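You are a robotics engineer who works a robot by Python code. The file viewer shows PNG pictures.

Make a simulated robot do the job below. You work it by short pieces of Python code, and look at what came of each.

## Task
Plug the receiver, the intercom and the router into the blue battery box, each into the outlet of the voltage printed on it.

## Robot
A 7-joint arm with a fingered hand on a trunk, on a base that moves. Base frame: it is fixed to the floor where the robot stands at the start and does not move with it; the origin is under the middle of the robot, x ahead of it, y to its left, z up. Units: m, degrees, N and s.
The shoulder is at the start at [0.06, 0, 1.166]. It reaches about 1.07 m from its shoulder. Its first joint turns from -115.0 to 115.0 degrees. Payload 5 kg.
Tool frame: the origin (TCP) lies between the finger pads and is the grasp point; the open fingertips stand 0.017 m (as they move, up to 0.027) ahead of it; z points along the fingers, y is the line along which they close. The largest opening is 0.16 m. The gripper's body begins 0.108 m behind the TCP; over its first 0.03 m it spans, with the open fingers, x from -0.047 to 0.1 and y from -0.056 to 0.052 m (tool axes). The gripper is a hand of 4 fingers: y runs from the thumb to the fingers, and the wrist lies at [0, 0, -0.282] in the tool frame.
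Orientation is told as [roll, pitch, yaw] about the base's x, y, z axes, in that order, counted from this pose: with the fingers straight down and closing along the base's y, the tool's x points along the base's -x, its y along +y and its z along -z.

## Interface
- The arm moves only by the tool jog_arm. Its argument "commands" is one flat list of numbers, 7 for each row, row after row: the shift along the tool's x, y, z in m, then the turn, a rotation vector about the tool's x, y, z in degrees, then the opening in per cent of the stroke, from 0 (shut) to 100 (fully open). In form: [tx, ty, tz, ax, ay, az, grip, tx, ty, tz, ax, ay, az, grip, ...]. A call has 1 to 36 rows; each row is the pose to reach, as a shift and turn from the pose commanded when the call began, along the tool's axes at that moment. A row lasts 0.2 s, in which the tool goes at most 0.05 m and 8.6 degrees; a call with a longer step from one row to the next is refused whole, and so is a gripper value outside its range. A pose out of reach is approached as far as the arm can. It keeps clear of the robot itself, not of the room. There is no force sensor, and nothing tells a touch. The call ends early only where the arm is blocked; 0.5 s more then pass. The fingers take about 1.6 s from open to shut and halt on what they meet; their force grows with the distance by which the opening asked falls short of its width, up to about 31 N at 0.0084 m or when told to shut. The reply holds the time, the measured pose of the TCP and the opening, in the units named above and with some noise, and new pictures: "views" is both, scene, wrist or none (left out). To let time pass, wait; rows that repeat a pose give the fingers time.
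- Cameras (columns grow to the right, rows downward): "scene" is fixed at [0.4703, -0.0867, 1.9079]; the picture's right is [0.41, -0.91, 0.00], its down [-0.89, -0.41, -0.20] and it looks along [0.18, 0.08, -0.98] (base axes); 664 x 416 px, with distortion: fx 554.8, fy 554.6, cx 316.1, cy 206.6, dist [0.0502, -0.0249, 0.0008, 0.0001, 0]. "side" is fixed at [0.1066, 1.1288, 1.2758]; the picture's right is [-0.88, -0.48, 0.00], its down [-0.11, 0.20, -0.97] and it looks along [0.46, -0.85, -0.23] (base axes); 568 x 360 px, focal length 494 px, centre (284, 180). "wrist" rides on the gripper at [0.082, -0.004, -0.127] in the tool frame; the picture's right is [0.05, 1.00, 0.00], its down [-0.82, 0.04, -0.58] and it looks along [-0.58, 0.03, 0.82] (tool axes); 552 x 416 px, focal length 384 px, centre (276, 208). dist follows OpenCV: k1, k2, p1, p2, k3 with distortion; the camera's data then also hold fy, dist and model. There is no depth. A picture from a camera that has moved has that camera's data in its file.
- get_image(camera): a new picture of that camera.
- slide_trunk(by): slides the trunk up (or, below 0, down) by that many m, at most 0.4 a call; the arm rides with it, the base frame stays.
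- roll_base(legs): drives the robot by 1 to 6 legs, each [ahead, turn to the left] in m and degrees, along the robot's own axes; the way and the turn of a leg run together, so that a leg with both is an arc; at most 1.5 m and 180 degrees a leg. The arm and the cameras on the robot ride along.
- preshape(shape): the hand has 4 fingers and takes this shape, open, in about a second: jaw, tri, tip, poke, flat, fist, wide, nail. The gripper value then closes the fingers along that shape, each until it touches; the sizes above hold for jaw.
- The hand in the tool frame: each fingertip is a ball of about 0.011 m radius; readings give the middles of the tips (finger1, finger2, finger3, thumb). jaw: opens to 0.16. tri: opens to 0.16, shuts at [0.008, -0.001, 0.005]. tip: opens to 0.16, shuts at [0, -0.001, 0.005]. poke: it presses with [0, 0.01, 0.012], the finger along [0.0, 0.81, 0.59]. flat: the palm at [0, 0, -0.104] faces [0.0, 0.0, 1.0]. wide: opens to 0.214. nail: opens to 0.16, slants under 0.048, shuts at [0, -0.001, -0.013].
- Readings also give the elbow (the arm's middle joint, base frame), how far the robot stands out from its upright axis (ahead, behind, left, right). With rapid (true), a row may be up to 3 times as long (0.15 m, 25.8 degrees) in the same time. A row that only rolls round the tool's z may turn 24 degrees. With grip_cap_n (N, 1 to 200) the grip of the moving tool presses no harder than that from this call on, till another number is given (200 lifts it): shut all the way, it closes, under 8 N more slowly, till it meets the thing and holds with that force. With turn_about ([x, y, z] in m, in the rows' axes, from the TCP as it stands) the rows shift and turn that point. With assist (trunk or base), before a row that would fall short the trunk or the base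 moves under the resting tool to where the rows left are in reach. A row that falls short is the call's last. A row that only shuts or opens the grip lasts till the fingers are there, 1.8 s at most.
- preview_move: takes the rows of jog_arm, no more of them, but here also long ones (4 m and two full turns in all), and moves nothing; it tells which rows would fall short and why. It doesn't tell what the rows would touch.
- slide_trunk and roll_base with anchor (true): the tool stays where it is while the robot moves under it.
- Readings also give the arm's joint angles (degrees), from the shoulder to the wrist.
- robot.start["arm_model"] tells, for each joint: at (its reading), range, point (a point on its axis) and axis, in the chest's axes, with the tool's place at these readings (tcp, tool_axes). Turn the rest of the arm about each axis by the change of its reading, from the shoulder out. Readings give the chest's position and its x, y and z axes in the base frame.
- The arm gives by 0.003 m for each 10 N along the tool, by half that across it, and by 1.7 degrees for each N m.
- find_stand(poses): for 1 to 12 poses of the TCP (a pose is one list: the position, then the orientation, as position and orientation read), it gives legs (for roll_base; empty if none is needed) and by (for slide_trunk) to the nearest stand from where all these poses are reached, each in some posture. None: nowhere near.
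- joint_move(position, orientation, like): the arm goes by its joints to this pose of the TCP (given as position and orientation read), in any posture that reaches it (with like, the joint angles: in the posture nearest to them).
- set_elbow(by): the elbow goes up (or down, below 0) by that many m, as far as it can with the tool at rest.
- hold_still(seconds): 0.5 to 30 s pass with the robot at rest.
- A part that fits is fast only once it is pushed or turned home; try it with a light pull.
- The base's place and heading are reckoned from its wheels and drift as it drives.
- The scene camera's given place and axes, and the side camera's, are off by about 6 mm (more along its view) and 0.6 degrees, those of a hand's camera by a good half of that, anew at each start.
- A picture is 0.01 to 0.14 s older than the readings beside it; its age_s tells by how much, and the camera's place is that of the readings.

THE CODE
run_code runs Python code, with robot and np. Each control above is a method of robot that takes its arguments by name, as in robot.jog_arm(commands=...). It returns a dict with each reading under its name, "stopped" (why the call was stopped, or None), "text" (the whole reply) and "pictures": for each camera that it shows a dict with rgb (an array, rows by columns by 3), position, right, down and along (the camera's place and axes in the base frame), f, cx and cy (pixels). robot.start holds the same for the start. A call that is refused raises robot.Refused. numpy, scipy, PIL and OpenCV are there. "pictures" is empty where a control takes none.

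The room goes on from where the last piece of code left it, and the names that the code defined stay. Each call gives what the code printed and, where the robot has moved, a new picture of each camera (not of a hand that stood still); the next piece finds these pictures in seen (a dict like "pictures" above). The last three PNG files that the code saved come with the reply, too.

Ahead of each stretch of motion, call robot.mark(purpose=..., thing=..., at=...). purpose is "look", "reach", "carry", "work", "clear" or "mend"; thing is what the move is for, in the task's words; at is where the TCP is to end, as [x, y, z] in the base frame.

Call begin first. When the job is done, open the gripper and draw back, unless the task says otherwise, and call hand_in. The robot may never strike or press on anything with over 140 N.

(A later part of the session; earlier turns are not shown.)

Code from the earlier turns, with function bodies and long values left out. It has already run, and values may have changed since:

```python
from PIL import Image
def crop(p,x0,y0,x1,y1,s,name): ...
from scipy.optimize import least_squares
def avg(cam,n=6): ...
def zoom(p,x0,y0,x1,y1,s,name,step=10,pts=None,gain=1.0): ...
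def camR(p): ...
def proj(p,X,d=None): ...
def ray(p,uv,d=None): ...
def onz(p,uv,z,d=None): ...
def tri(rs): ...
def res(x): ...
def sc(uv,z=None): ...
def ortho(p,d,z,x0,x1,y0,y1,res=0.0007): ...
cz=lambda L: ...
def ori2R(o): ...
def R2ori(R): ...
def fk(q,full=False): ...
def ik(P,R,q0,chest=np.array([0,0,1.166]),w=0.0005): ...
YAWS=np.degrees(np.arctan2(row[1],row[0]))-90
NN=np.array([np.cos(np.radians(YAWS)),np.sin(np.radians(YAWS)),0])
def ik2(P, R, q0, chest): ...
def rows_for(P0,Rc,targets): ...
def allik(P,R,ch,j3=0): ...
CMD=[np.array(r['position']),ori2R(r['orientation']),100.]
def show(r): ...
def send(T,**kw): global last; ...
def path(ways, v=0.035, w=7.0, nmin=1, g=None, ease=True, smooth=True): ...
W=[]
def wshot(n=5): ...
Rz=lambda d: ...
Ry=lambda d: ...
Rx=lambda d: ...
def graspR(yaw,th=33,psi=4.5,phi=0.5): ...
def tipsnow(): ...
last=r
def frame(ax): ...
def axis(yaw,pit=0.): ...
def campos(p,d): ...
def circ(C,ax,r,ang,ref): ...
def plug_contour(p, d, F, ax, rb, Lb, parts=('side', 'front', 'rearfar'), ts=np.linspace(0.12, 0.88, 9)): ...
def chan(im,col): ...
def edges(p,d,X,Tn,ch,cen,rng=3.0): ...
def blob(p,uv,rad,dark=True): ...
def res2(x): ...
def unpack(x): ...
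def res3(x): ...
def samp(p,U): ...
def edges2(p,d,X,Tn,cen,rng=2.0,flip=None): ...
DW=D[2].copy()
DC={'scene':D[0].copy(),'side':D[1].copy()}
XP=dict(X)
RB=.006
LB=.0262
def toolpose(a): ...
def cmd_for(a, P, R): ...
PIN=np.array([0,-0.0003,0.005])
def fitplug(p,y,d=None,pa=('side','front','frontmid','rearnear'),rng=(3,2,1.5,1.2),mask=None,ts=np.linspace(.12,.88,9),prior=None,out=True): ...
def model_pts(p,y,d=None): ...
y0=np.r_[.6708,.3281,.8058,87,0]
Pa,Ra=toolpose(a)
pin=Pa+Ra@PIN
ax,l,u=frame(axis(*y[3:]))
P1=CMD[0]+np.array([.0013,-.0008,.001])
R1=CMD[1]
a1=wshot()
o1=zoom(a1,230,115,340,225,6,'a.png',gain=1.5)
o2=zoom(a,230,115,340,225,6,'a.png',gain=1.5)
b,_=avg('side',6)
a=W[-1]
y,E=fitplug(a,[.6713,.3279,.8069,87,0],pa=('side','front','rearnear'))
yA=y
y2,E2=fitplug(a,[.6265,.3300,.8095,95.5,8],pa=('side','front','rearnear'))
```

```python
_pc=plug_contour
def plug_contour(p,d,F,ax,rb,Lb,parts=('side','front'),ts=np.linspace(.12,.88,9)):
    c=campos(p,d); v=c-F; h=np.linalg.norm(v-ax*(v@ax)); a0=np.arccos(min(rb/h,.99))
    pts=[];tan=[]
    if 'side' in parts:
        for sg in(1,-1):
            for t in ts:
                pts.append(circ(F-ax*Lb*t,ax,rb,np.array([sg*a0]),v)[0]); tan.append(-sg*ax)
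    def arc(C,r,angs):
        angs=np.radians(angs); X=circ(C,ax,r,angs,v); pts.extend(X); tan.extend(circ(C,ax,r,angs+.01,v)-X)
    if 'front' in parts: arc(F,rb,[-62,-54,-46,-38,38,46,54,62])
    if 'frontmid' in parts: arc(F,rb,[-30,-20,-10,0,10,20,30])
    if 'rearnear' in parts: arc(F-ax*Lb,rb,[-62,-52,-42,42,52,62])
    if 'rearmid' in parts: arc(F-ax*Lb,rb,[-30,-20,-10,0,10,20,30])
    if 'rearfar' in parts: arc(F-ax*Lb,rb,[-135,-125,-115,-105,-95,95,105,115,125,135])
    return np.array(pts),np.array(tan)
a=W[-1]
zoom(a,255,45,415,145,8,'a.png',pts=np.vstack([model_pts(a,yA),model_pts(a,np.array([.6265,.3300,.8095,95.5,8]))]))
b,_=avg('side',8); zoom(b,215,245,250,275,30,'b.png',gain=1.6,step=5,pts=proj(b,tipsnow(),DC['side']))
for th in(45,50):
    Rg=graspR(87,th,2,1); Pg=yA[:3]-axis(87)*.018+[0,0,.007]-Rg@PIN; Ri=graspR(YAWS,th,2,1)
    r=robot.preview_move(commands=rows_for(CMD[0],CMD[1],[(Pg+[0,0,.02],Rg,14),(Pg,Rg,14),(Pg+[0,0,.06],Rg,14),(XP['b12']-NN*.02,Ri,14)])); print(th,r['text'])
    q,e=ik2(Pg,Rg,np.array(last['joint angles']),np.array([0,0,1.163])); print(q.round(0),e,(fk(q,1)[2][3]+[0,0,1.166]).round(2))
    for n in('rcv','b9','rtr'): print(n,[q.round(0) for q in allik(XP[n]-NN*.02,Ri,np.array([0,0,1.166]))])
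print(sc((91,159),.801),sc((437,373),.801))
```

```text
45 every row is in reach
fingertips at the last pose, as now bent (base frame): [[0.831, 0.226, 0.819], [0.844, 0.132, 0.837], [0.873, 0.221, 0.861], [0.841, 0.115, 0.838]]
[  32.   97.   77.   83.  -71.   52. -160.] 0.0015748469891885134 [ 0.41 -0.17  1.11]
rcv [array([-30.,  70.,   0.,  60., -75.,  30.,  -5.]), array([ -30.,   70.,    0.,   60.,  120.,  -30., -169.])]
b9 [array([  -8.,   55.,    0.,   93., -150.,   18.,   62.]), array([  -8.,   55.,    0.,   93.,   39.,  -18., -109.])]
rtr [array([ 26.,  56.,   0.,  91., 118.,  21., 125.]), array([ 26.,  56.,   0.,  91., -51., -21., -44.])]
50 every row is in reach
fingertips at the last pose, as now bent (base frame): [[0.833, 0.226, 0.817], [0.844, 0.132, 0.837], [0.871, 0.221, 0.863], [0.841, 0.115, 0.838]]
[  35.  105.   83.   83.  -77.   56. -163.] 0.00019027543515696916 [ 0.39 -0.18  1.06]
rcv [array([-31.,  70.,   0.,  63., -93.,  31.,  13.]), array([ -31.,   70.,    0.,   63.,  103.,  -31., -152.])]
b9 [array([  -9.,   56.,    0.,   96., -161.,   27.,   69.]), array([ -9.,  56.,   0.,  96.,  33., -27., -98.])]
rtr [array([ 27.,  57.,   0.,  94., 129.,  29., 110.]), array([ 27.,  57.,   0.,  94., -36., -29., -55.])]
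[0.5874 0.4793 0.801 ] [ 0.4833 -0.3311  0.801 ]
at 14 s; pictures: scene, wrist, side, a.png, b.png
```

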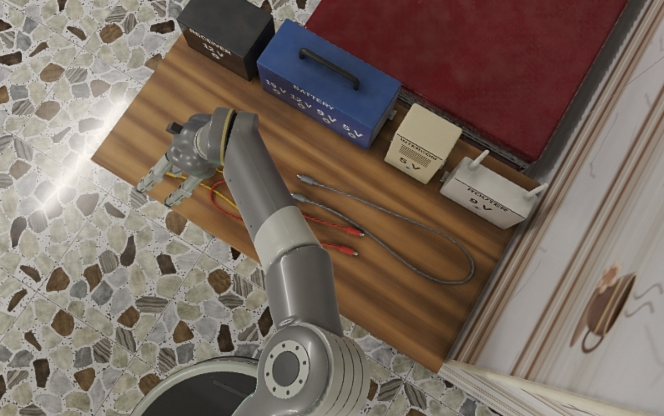

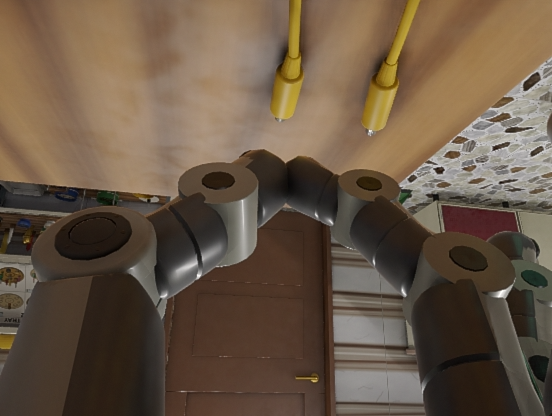

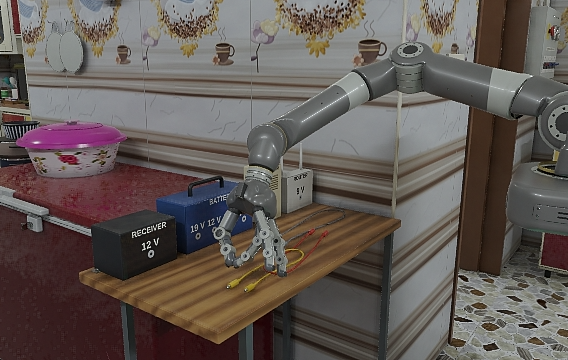

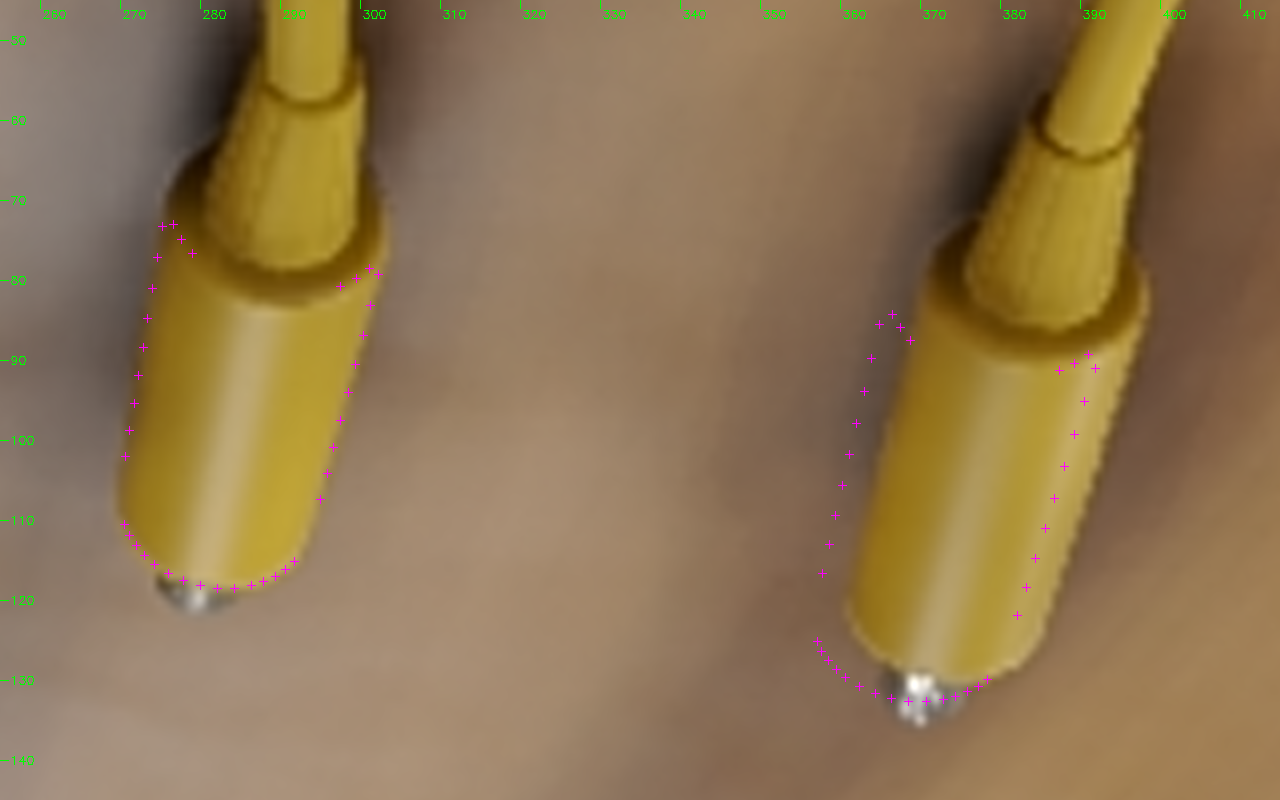

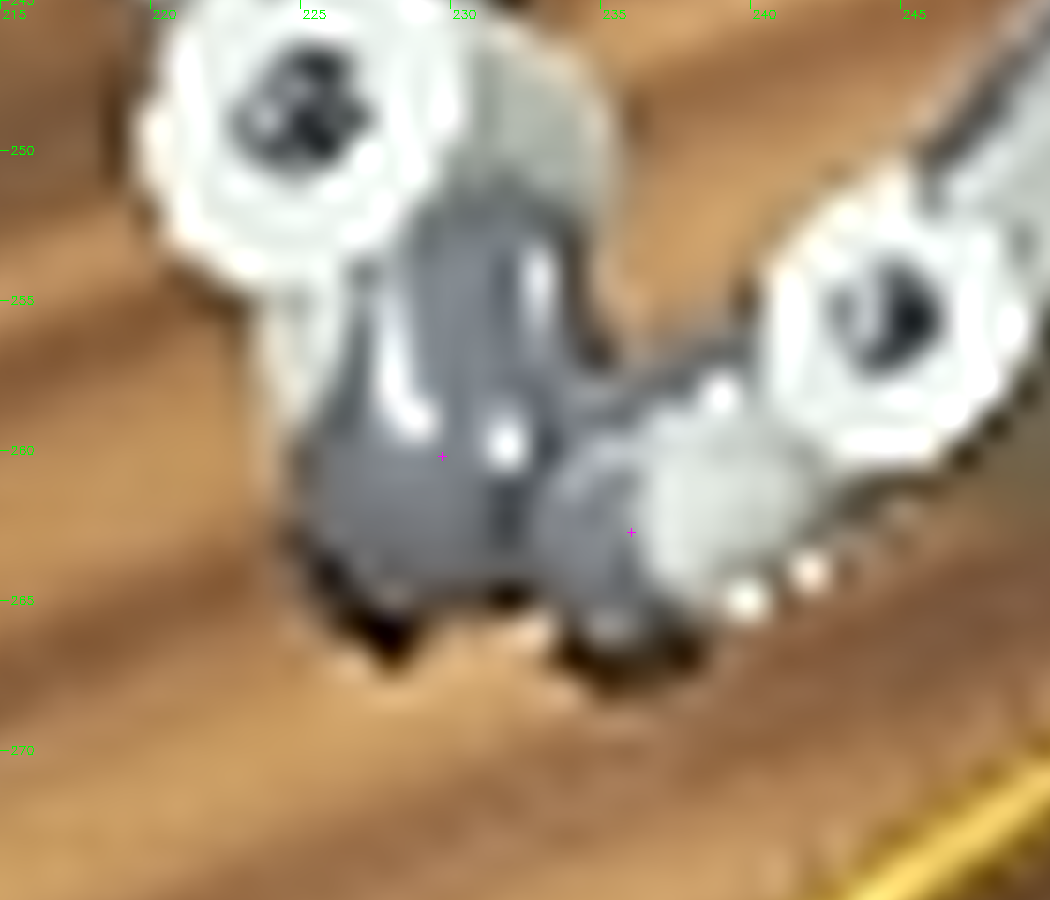

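```python
robot.mark(purpose='mend',thing='yellow lead plug for the battery 12 V outlet',at=[0.669,0.306,0.818])
PIN=np.array([0,.0005,.005]); ZT=.801
a=W[-1]
Rg=graspR(87.3,48,0,-.5); pin=np.array([.6699,.3279,0])-axis(87.3)*.0175; pin[2]=ZT+.0125
Pg,Rgc=cmd_for(a,pin-Rg@PIN,Rg); print(Pg,R2ori(Rgc))
T=path([(Pg+[0,0,.016],Rgc)],w=4,g=14); T=[(P,R,14.) for P,R,g in T]
T+=[(Pg+[0,0,h],Rgc,14.) for h in(.012,.008,.004,.001,0,0)]
r=send(T)
a=wshot(); print(toolpose(a)[0]+toolpose(a)[1]@PIN,pin,R2ori(toolpose(a)[1])); zoom(a,200,100,380,250,7,'a.png',gain=1.5,pts=model_pts(a,np.array([.6699,.3279,.8065,87.3,0])))
b,_=avg('side',6); zoom(b,205,235,315,305,12,'b.png',gain=1.5)
```

```text
[0.6701 0.3086 0.8156] [ -0.6467 -48.0592  87.6312]
t 16.0 pos [0.6715, 0.309, 0.8178] ori [-0.8, -48.1, 87.6] w 0.0211 stopped None
 tips [[0.0304, 0.1254, -0.0149], [0.0, 0.0207, 0.0063], [-0.0301, 0.1254, -0.0145], [0.0003, -0.0223, 0.0047]]
 q [30.7, 88.5, 66.5, 85.1, -48.0, 38.8, -167.5] elbow [0.4126, -0.1695, 1.1596] chest [-0.0005, -0.0019, 1.1643]
[0.6689 0.3139 0.8159] [0.6691 0.3104 0.8135] [ -0.6637 -48.1269  87.7478]
at 16 s; pictures: scene, wrist, side, a.png, b.png
```

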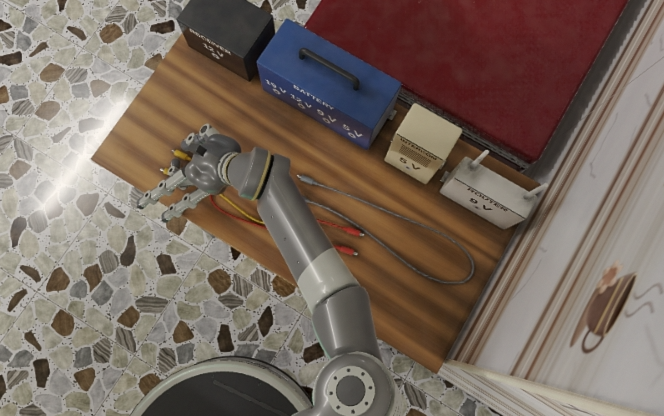

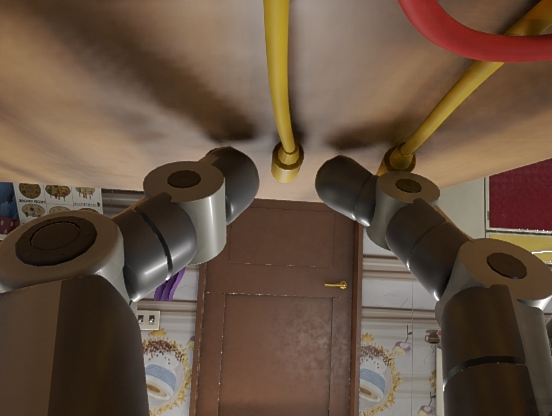

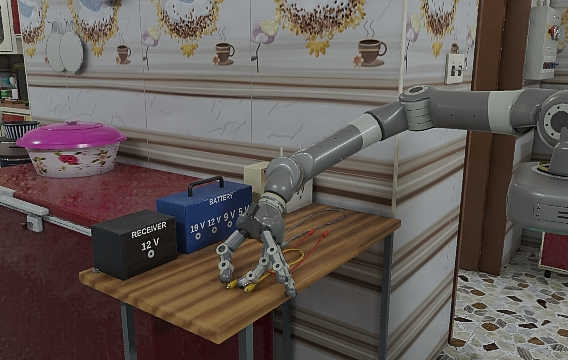

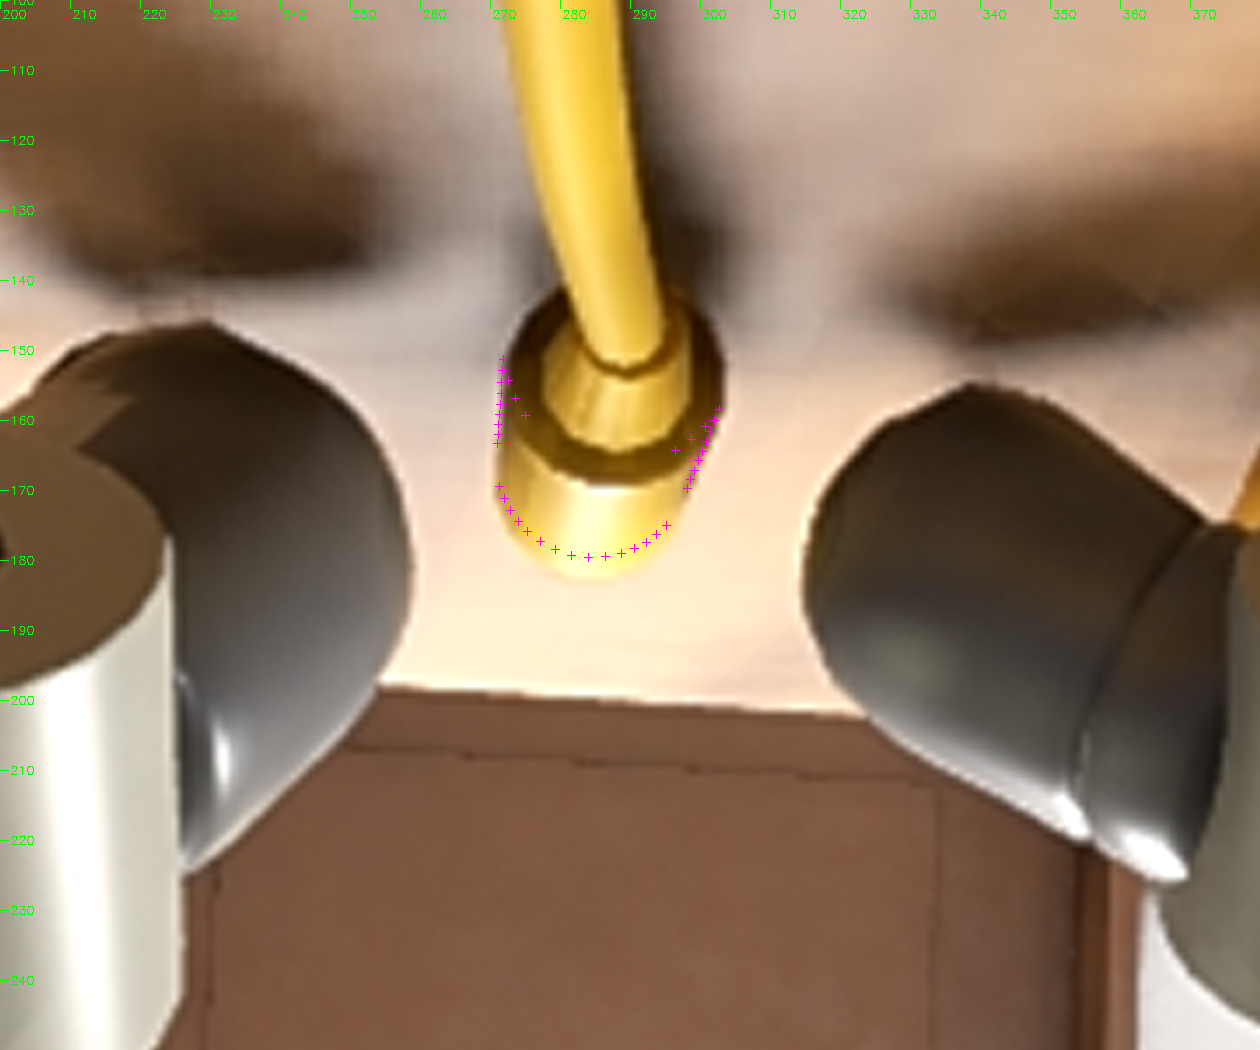

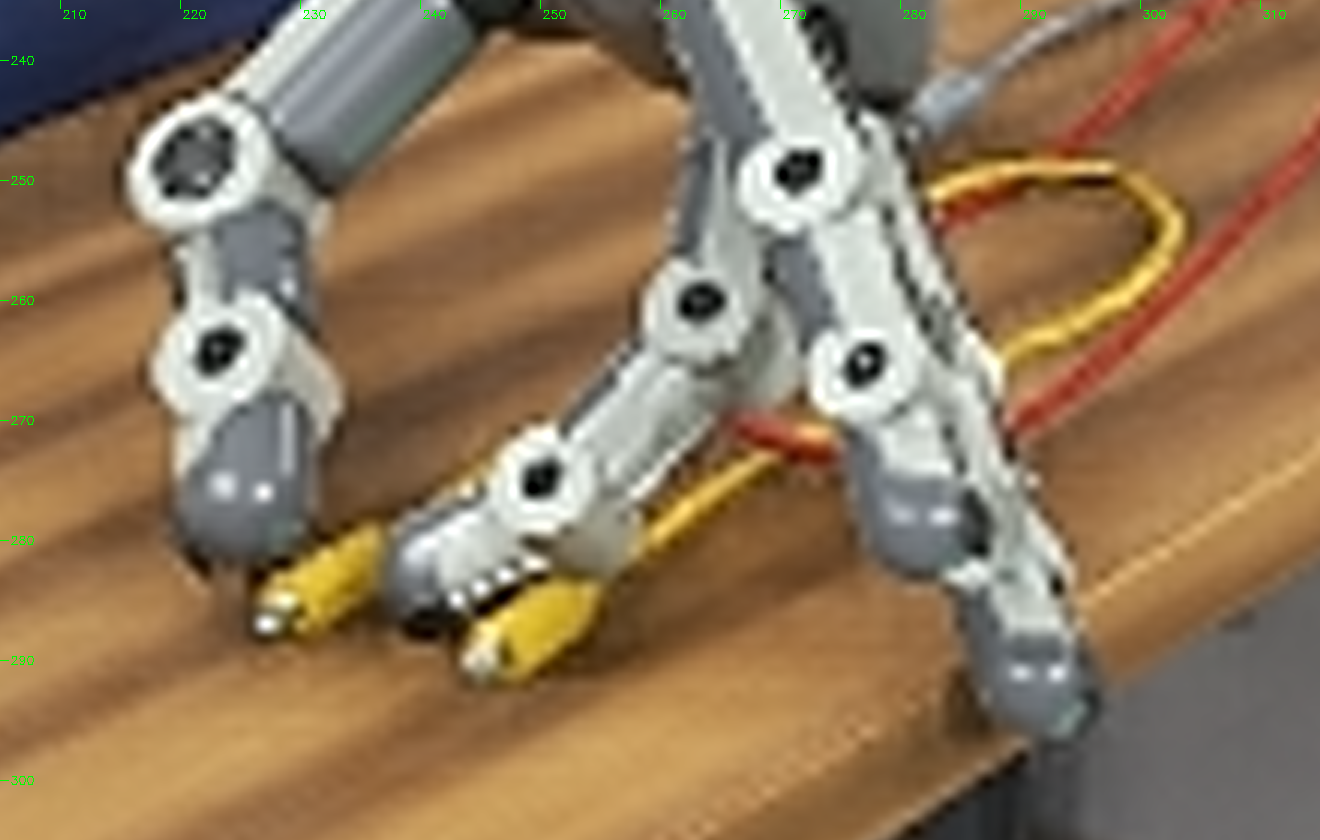

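```python
P1=CMD[0]+np.array([-.0002,-.0035,-.002]); R1=CMD[1]
r=send([(P1+[0,0,.002],R1,14.),(P1,R1,14.),(P1,R1,14.),(P1,R1,14.)])
a0=W[-1]; a=wshot(); print(toolpose(a)[0]+toolpose(a)[1]@PIN,R2ori(toolpose(a)[1]))
o1=zoom(a0,200,120,380,200,7,'a.png',gain=1.5); o2=zoom(a,200,120,380,200,7,'a.png',gain=1.5); Image.fromarray(np.vstack([o1,o2])).save('a.png')
b,_=avg('side',6); zoom(b,205,235,315,305,12,'b.png',gain=1.5)
```

```text
t 17.1 pos [0.6703, 0.3067, 0.818] ori [-1.0, -48.4, 88.1] w 0.0207 stopped None
 tips [[0.0304, 0.1254, -0.0149], [0.0, 0.0207, 0.0063], [-0.0301, 0.1254, -0.0145], [0.0003, -0.0246, 0.0043]]
 q [31.3, 88.7, 66.5, 85.3, -48.1, 38.8, -168.0] elbow [0.4093, -0.1692, 1.1565] chest [-0.0008, -0.002, 1.1643]
[0.6705 0.3099 0.8157] [ -1.1395 -48.3733  88.145 ]
at 17 s; pictures: scene, wrist, side, a.png, b.png
```

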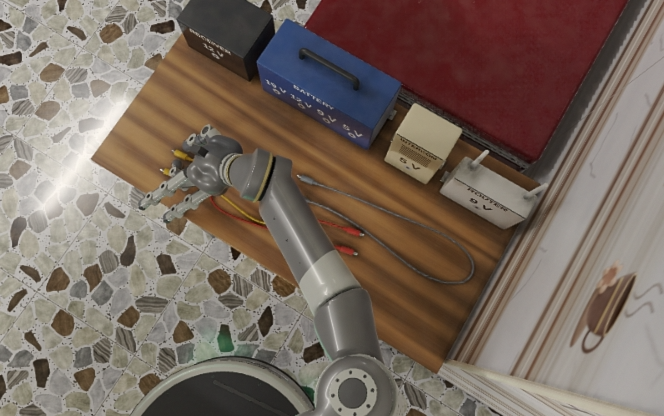

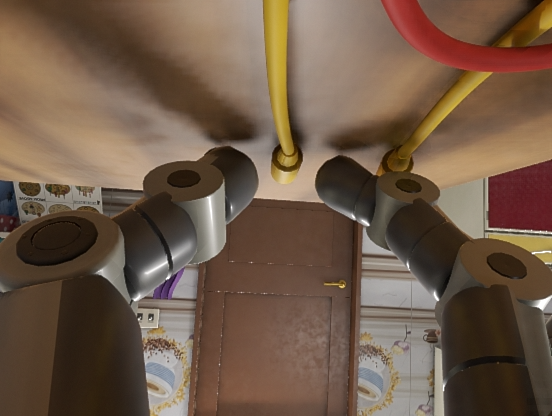

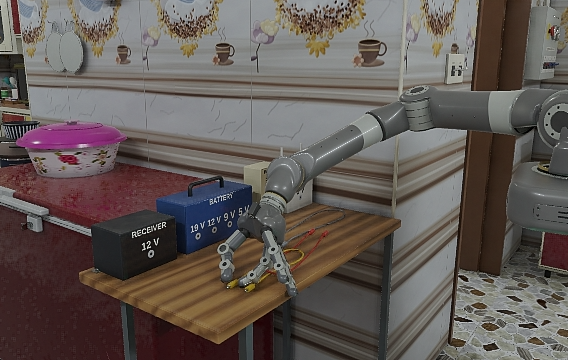

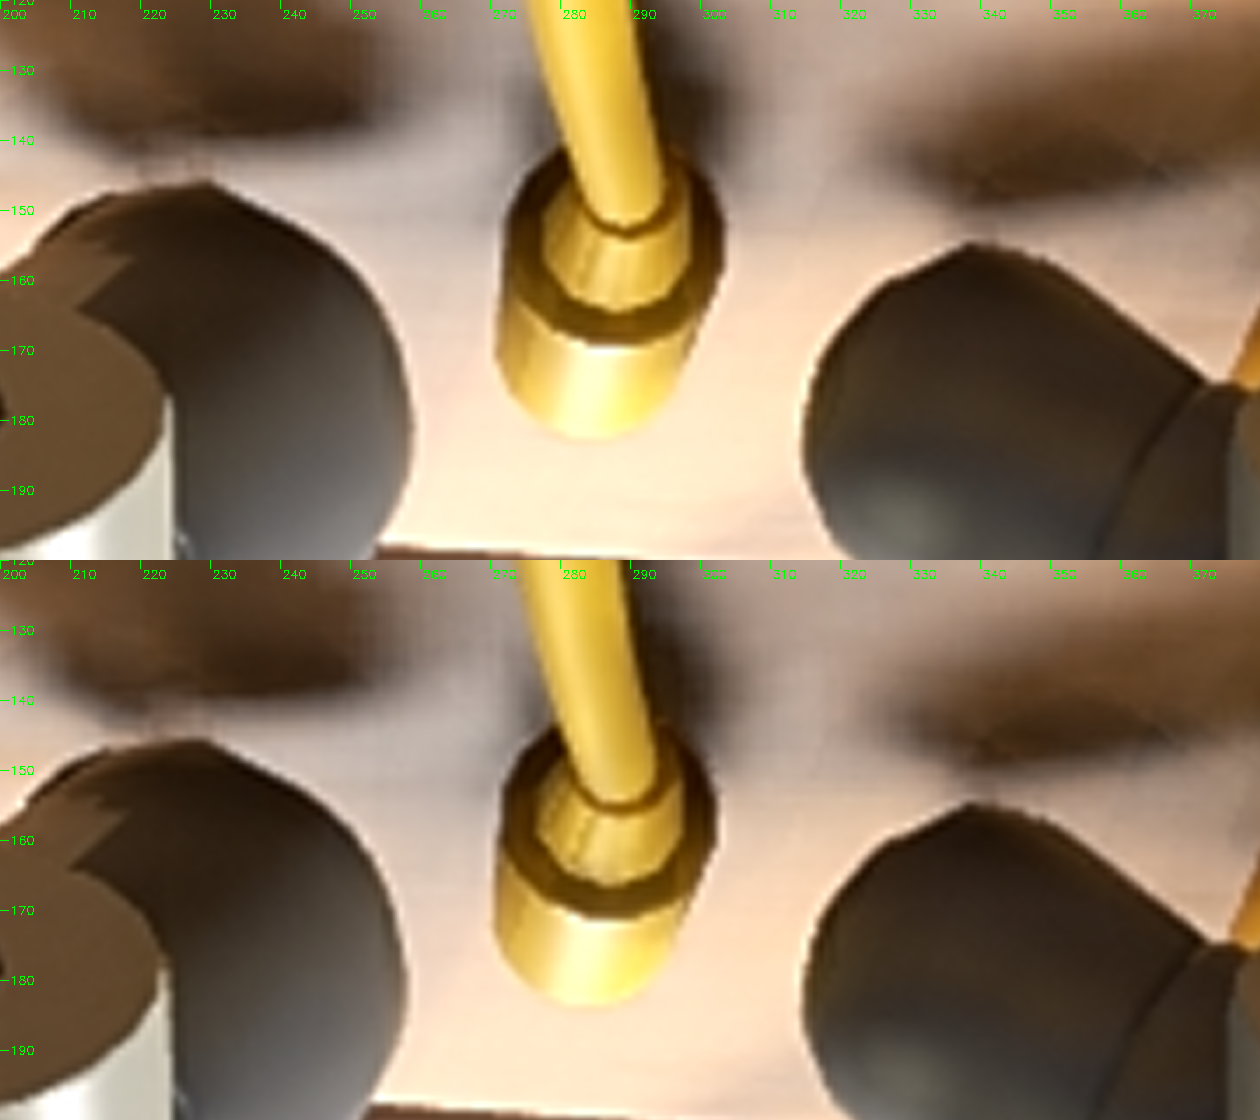

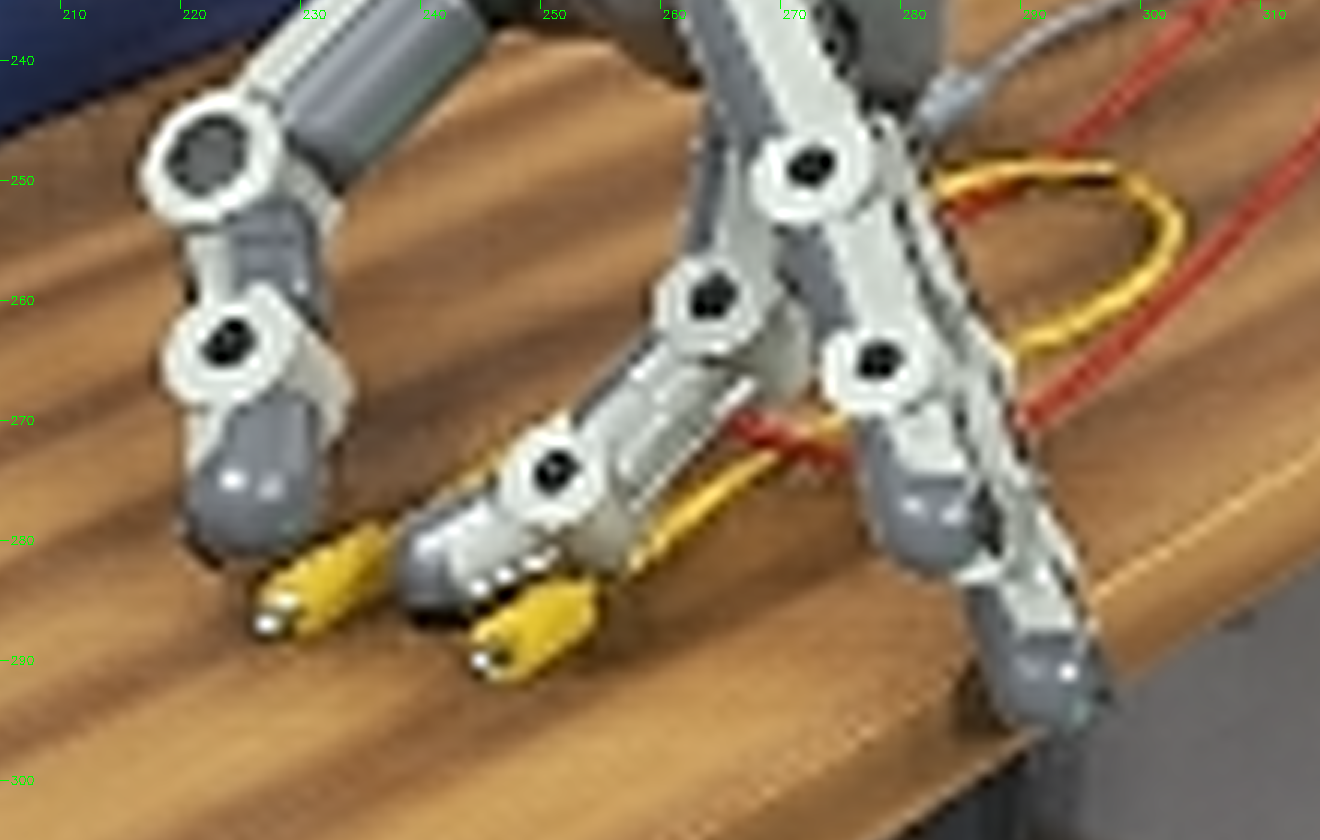

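```python
P1=CMD[0]+np.array([0,0,.0022]); R1=CMD[1]
r=send([(P1,R1,14.),(P1,R1,0.),(P1,R1,0.),(P1,R1,0.),(P1,R1,0.)],grip_cap_n=5)
a=wshot(); zoom(a,200,110,380,230,7,'a.png',gain=1.8)
```

```text
t 19.4 pos [0.6694, 0.306, 0.8186] ori [0.3, -48.0, 86.9] w 0.0025 stopped None
 tips [[0.0304, 0.116, -0.0082], [-0.0001, 0.0104, 0.0066], [-0.0298, 0.1039, 0.0001], [0.0003, -0.0154, 0.0043]]
 q [31.1, 88.4, 66.4, 85.1, -47.9, 39.7, -167.6] elbow [0.4095, -0.1677, 1.1601] chest [-0.0008, -0.002, 1.1643]
at 19 s; pictures: scene, wrist, side, a.png
```

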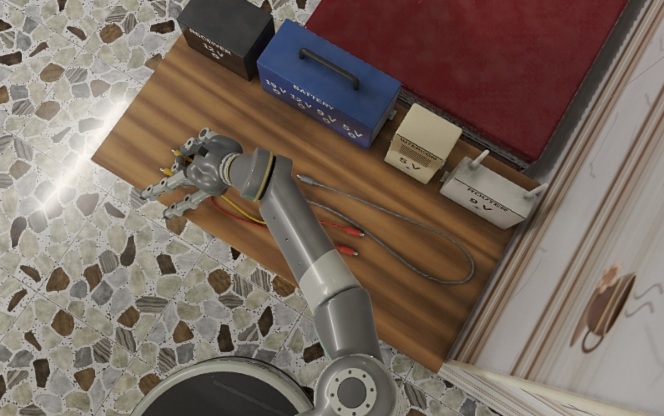

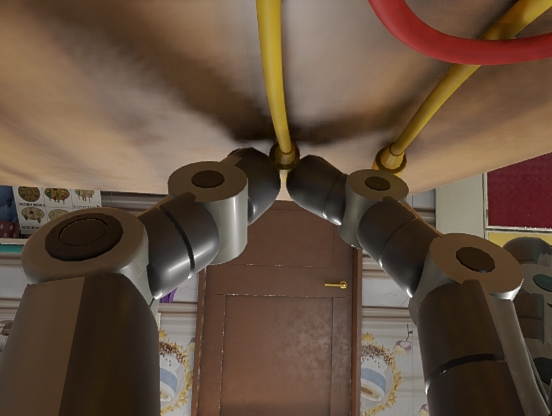

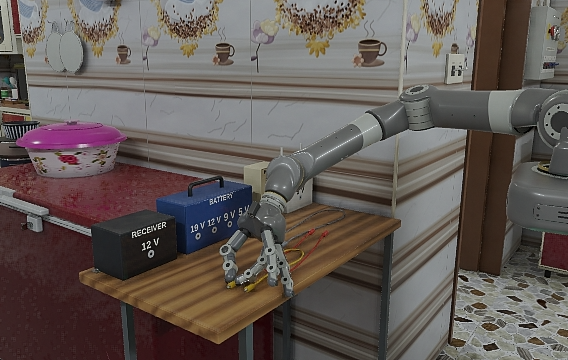

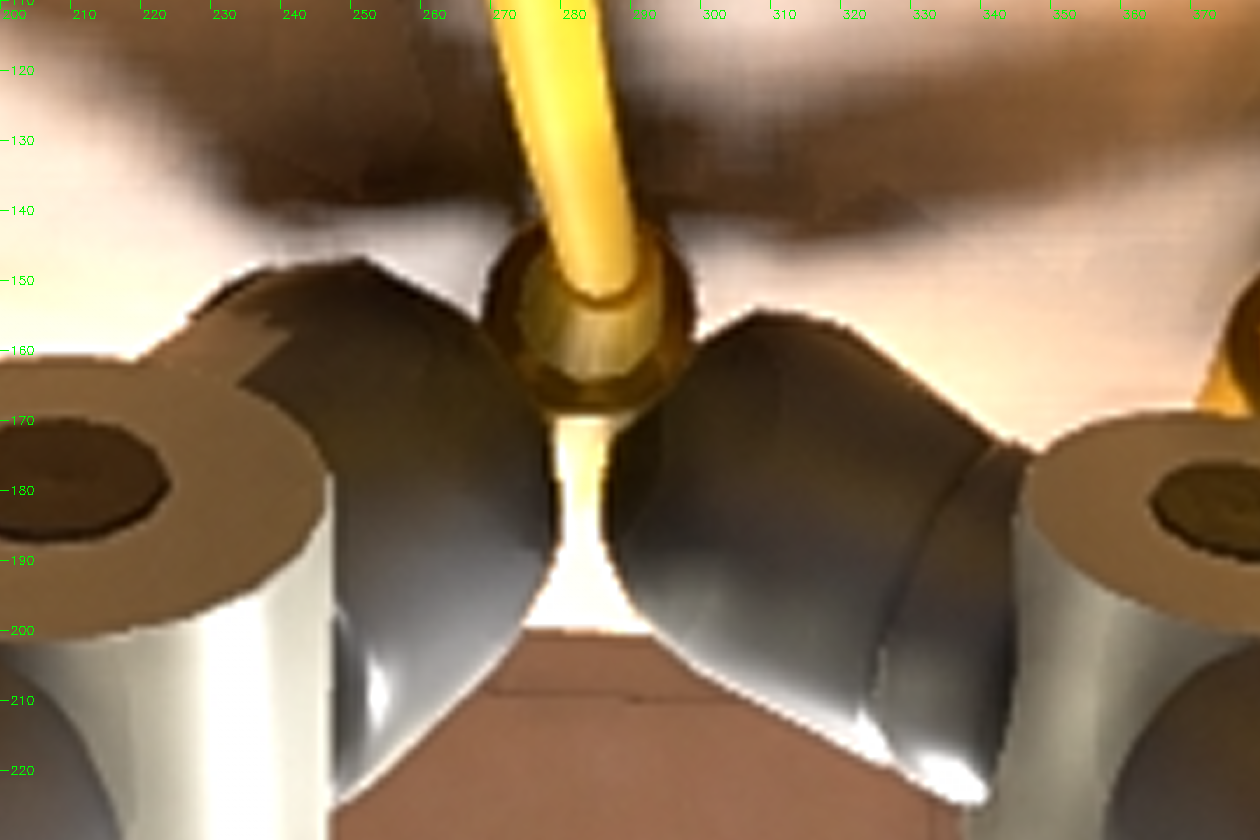

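```python
robot.mark(purpose='carry',thing='yellow lead plug to the battery 12 V outlet',at=[0.838,0.127,0.85])
r=send([(P1+[0,0,h],R1,0.) for h in(.004,.010,.018,.024,.024,.024)])
a=wshot(); zoom(a,200,70,380,230,7,'a.png',gain=1.8)
```

```text
t 21.0 pos [0.6705, 0.3046, 0.8417] ori [-0.5, -48.1, 87.4] w 0.0001 stopped None
 tips [[0.0302, 0.1019, 0.0011], [0.0, 0.0069, 0.0056], [-0.0295, 0.1001, 0.0017], [0.0001, -0.0118, 0.0038]]
 q [31.8, 86.2, 67.3, 86.7, -47.6, 39.9, -166.6] elbow [0.41, -0.1752, 1.1781] chest [-0.0003, -0.0018, 1.1642]
at 21 s; pictures: scene, wrist, side, a.png
```

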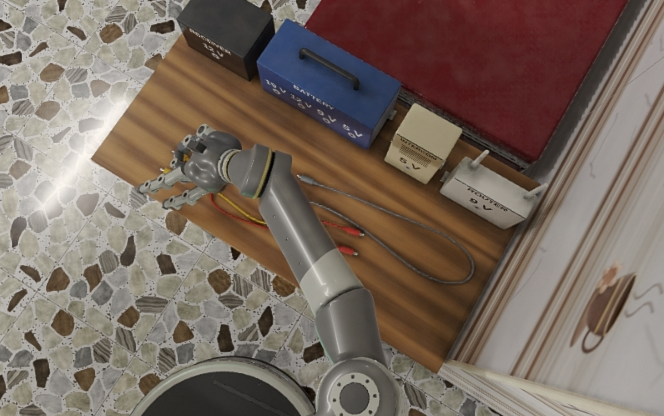

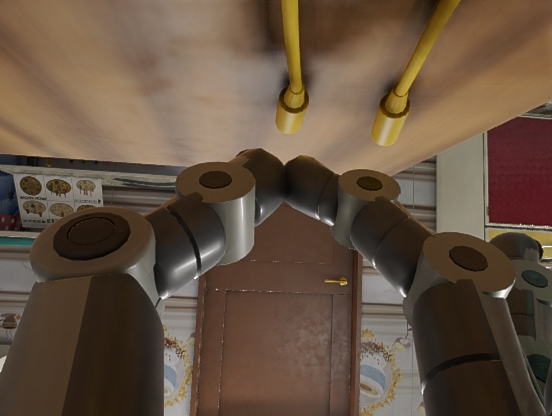

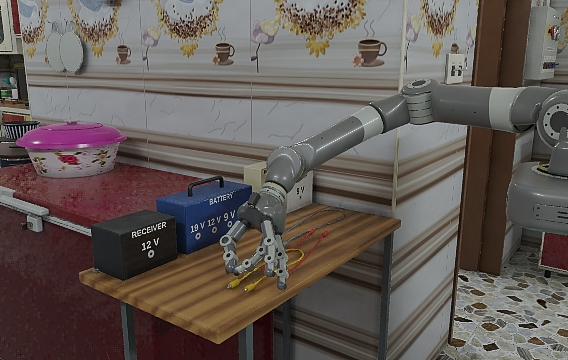

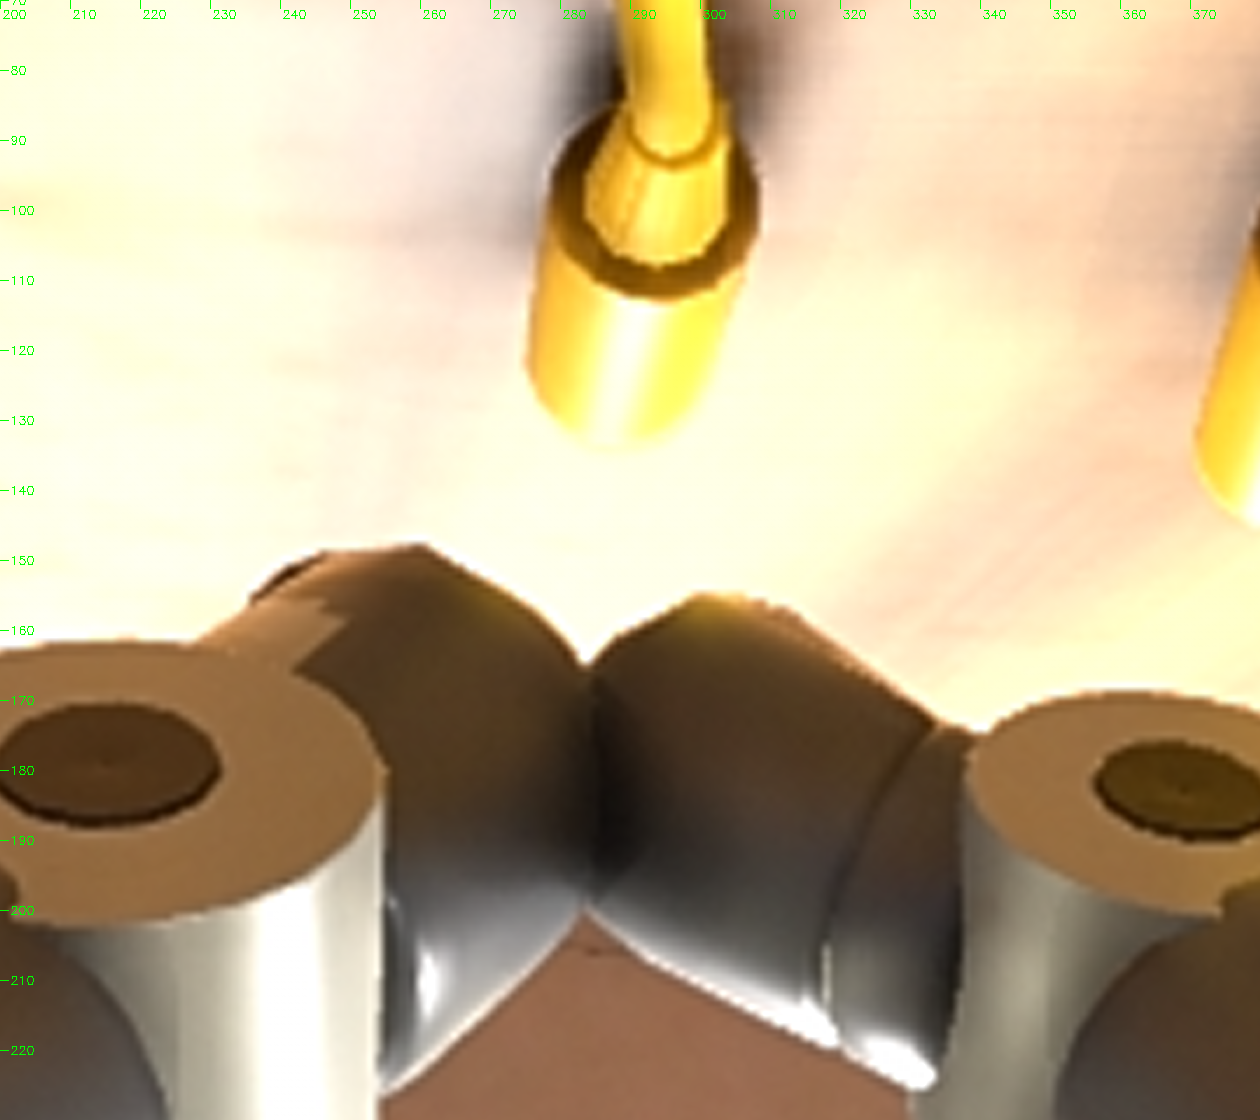

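```python
a=W[-1]
def guess(p,uf,ur,z=None,d=None):
    d=DW if d is None else d; z=ZT+RB if z is None else z
    F=onz(p,uf,z,d); Rr=onz(p,ur,z,d); v=F-Rr; return np.r_[F,np.degrees(np.arctan2(v[1],v[0])),0]
y,E=fitplug(a,guess(a,(288,121),(293.5,97.5)),pa=('side','front','frontmid','rearnear','rearmid','rearfar')); yA=y
y2,E2=fitplug(a,guess(a,(384,133),(396,106)),pa=('side','front','frontmid','rearnear','rearmid','rearfar')); yB=y2
zoom(a,265,70,425,160,8,'a.png',pts=np.vstack([E,E2]),gain=1.2)
print(toolpose(a)[0],last['position'],CMD[0],R2ori(toolpose(a)[1]),R2ori(CMD[1]))
```

```text
plug [ 0.6697  0.3306  0.806  86.0299  0.1917] rms px 0.33 sd [0.0001 0.0007 0.0002 0.1777 0.2018]
plug [  0.6246   0.3326   0.8092 100.0864  -3.6714] rms px 0.39 sd [0.0002 0.001  0.0003 0.24   0.4227]
[0.6696 0.304  0.8421] [0.6705, 0.3046, 0.8417] [0.6699 0.3051 0.8398] [ -0.5537 -48.0017  87.7284] [ -0.6467 -48.0592  87.6312]
at 21 s; pictures: a.png
```

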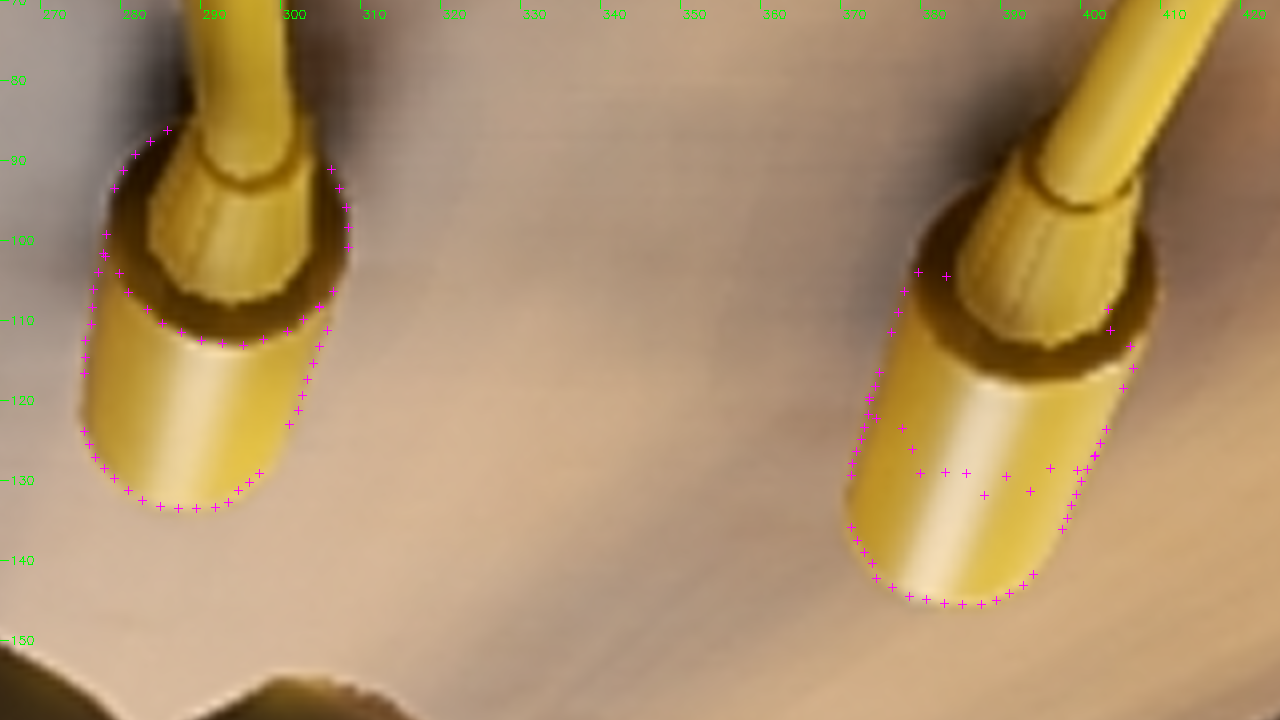

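```python
robot.mark(purpose='mend',thing='yellow lead plug for the battery 12 V outlet',at=[0.669,0.308,0.817])
a=W[-1]
Rg=graspR(86.2,50,0,-2.); pin=np.array([.6697,.3295,0])-axis(86.2)*.0175; pin[2]=ZT+.0125
Pg,Rgc=cmd_for(a,pin-Rg@PIN,Rg); print(Pg,R2ori(Rgc))
T=[(Pg+[0,0,.02],Rgc,11.),(Pg+[0,0,.015],Rgc,11.)]+[(Pg+[0,0,h],Rgc,11.) for h in(.011,.007,.003,.001,0,0,0)]
r=send(T)
a=wshot(); print(toolpose(a)[0]+toolpose(a)[1]@PIN,pin,R2ori(toolpose(a)[1])); zoom(a,200,110,380,230,7,'a.png',gain=1.5,pts=model_pts(a,yA))
b,_=avg('side',6); zoom(b,205,235,315,305,12,'b.png',gain=1.5)
```

```text
[0.669  0.3093 0.8144] [ -3.2006 -50.0188  88.4846]
t 23.3 pos [0.6687, 0.3082, 0.818] ori [-2.7, -50.0, 88.0] w 0.0178 stopped None
 tips [[0.0303, 0.1235, -0.0136], [0.0006, 0.0187, 0.0056], [-0.0298, 0.1246, -0.0155], [0.0, -0.0213, 0.0043]]
 q [33.3, 91.2, 68.8, 87.3, -52.5, 36.9, -164.8] elbow [0.4023, -0.1799, 1.1385] chest [-0.0013, 0.0001, 1.1615]
[0.669  0.3114 0.815 ] [0.6685 0.312  0.8135] [ -2.658  -50.0195  88.1687]
at 23 s; pictures: scene, wrist, side, a.png, b.png
```

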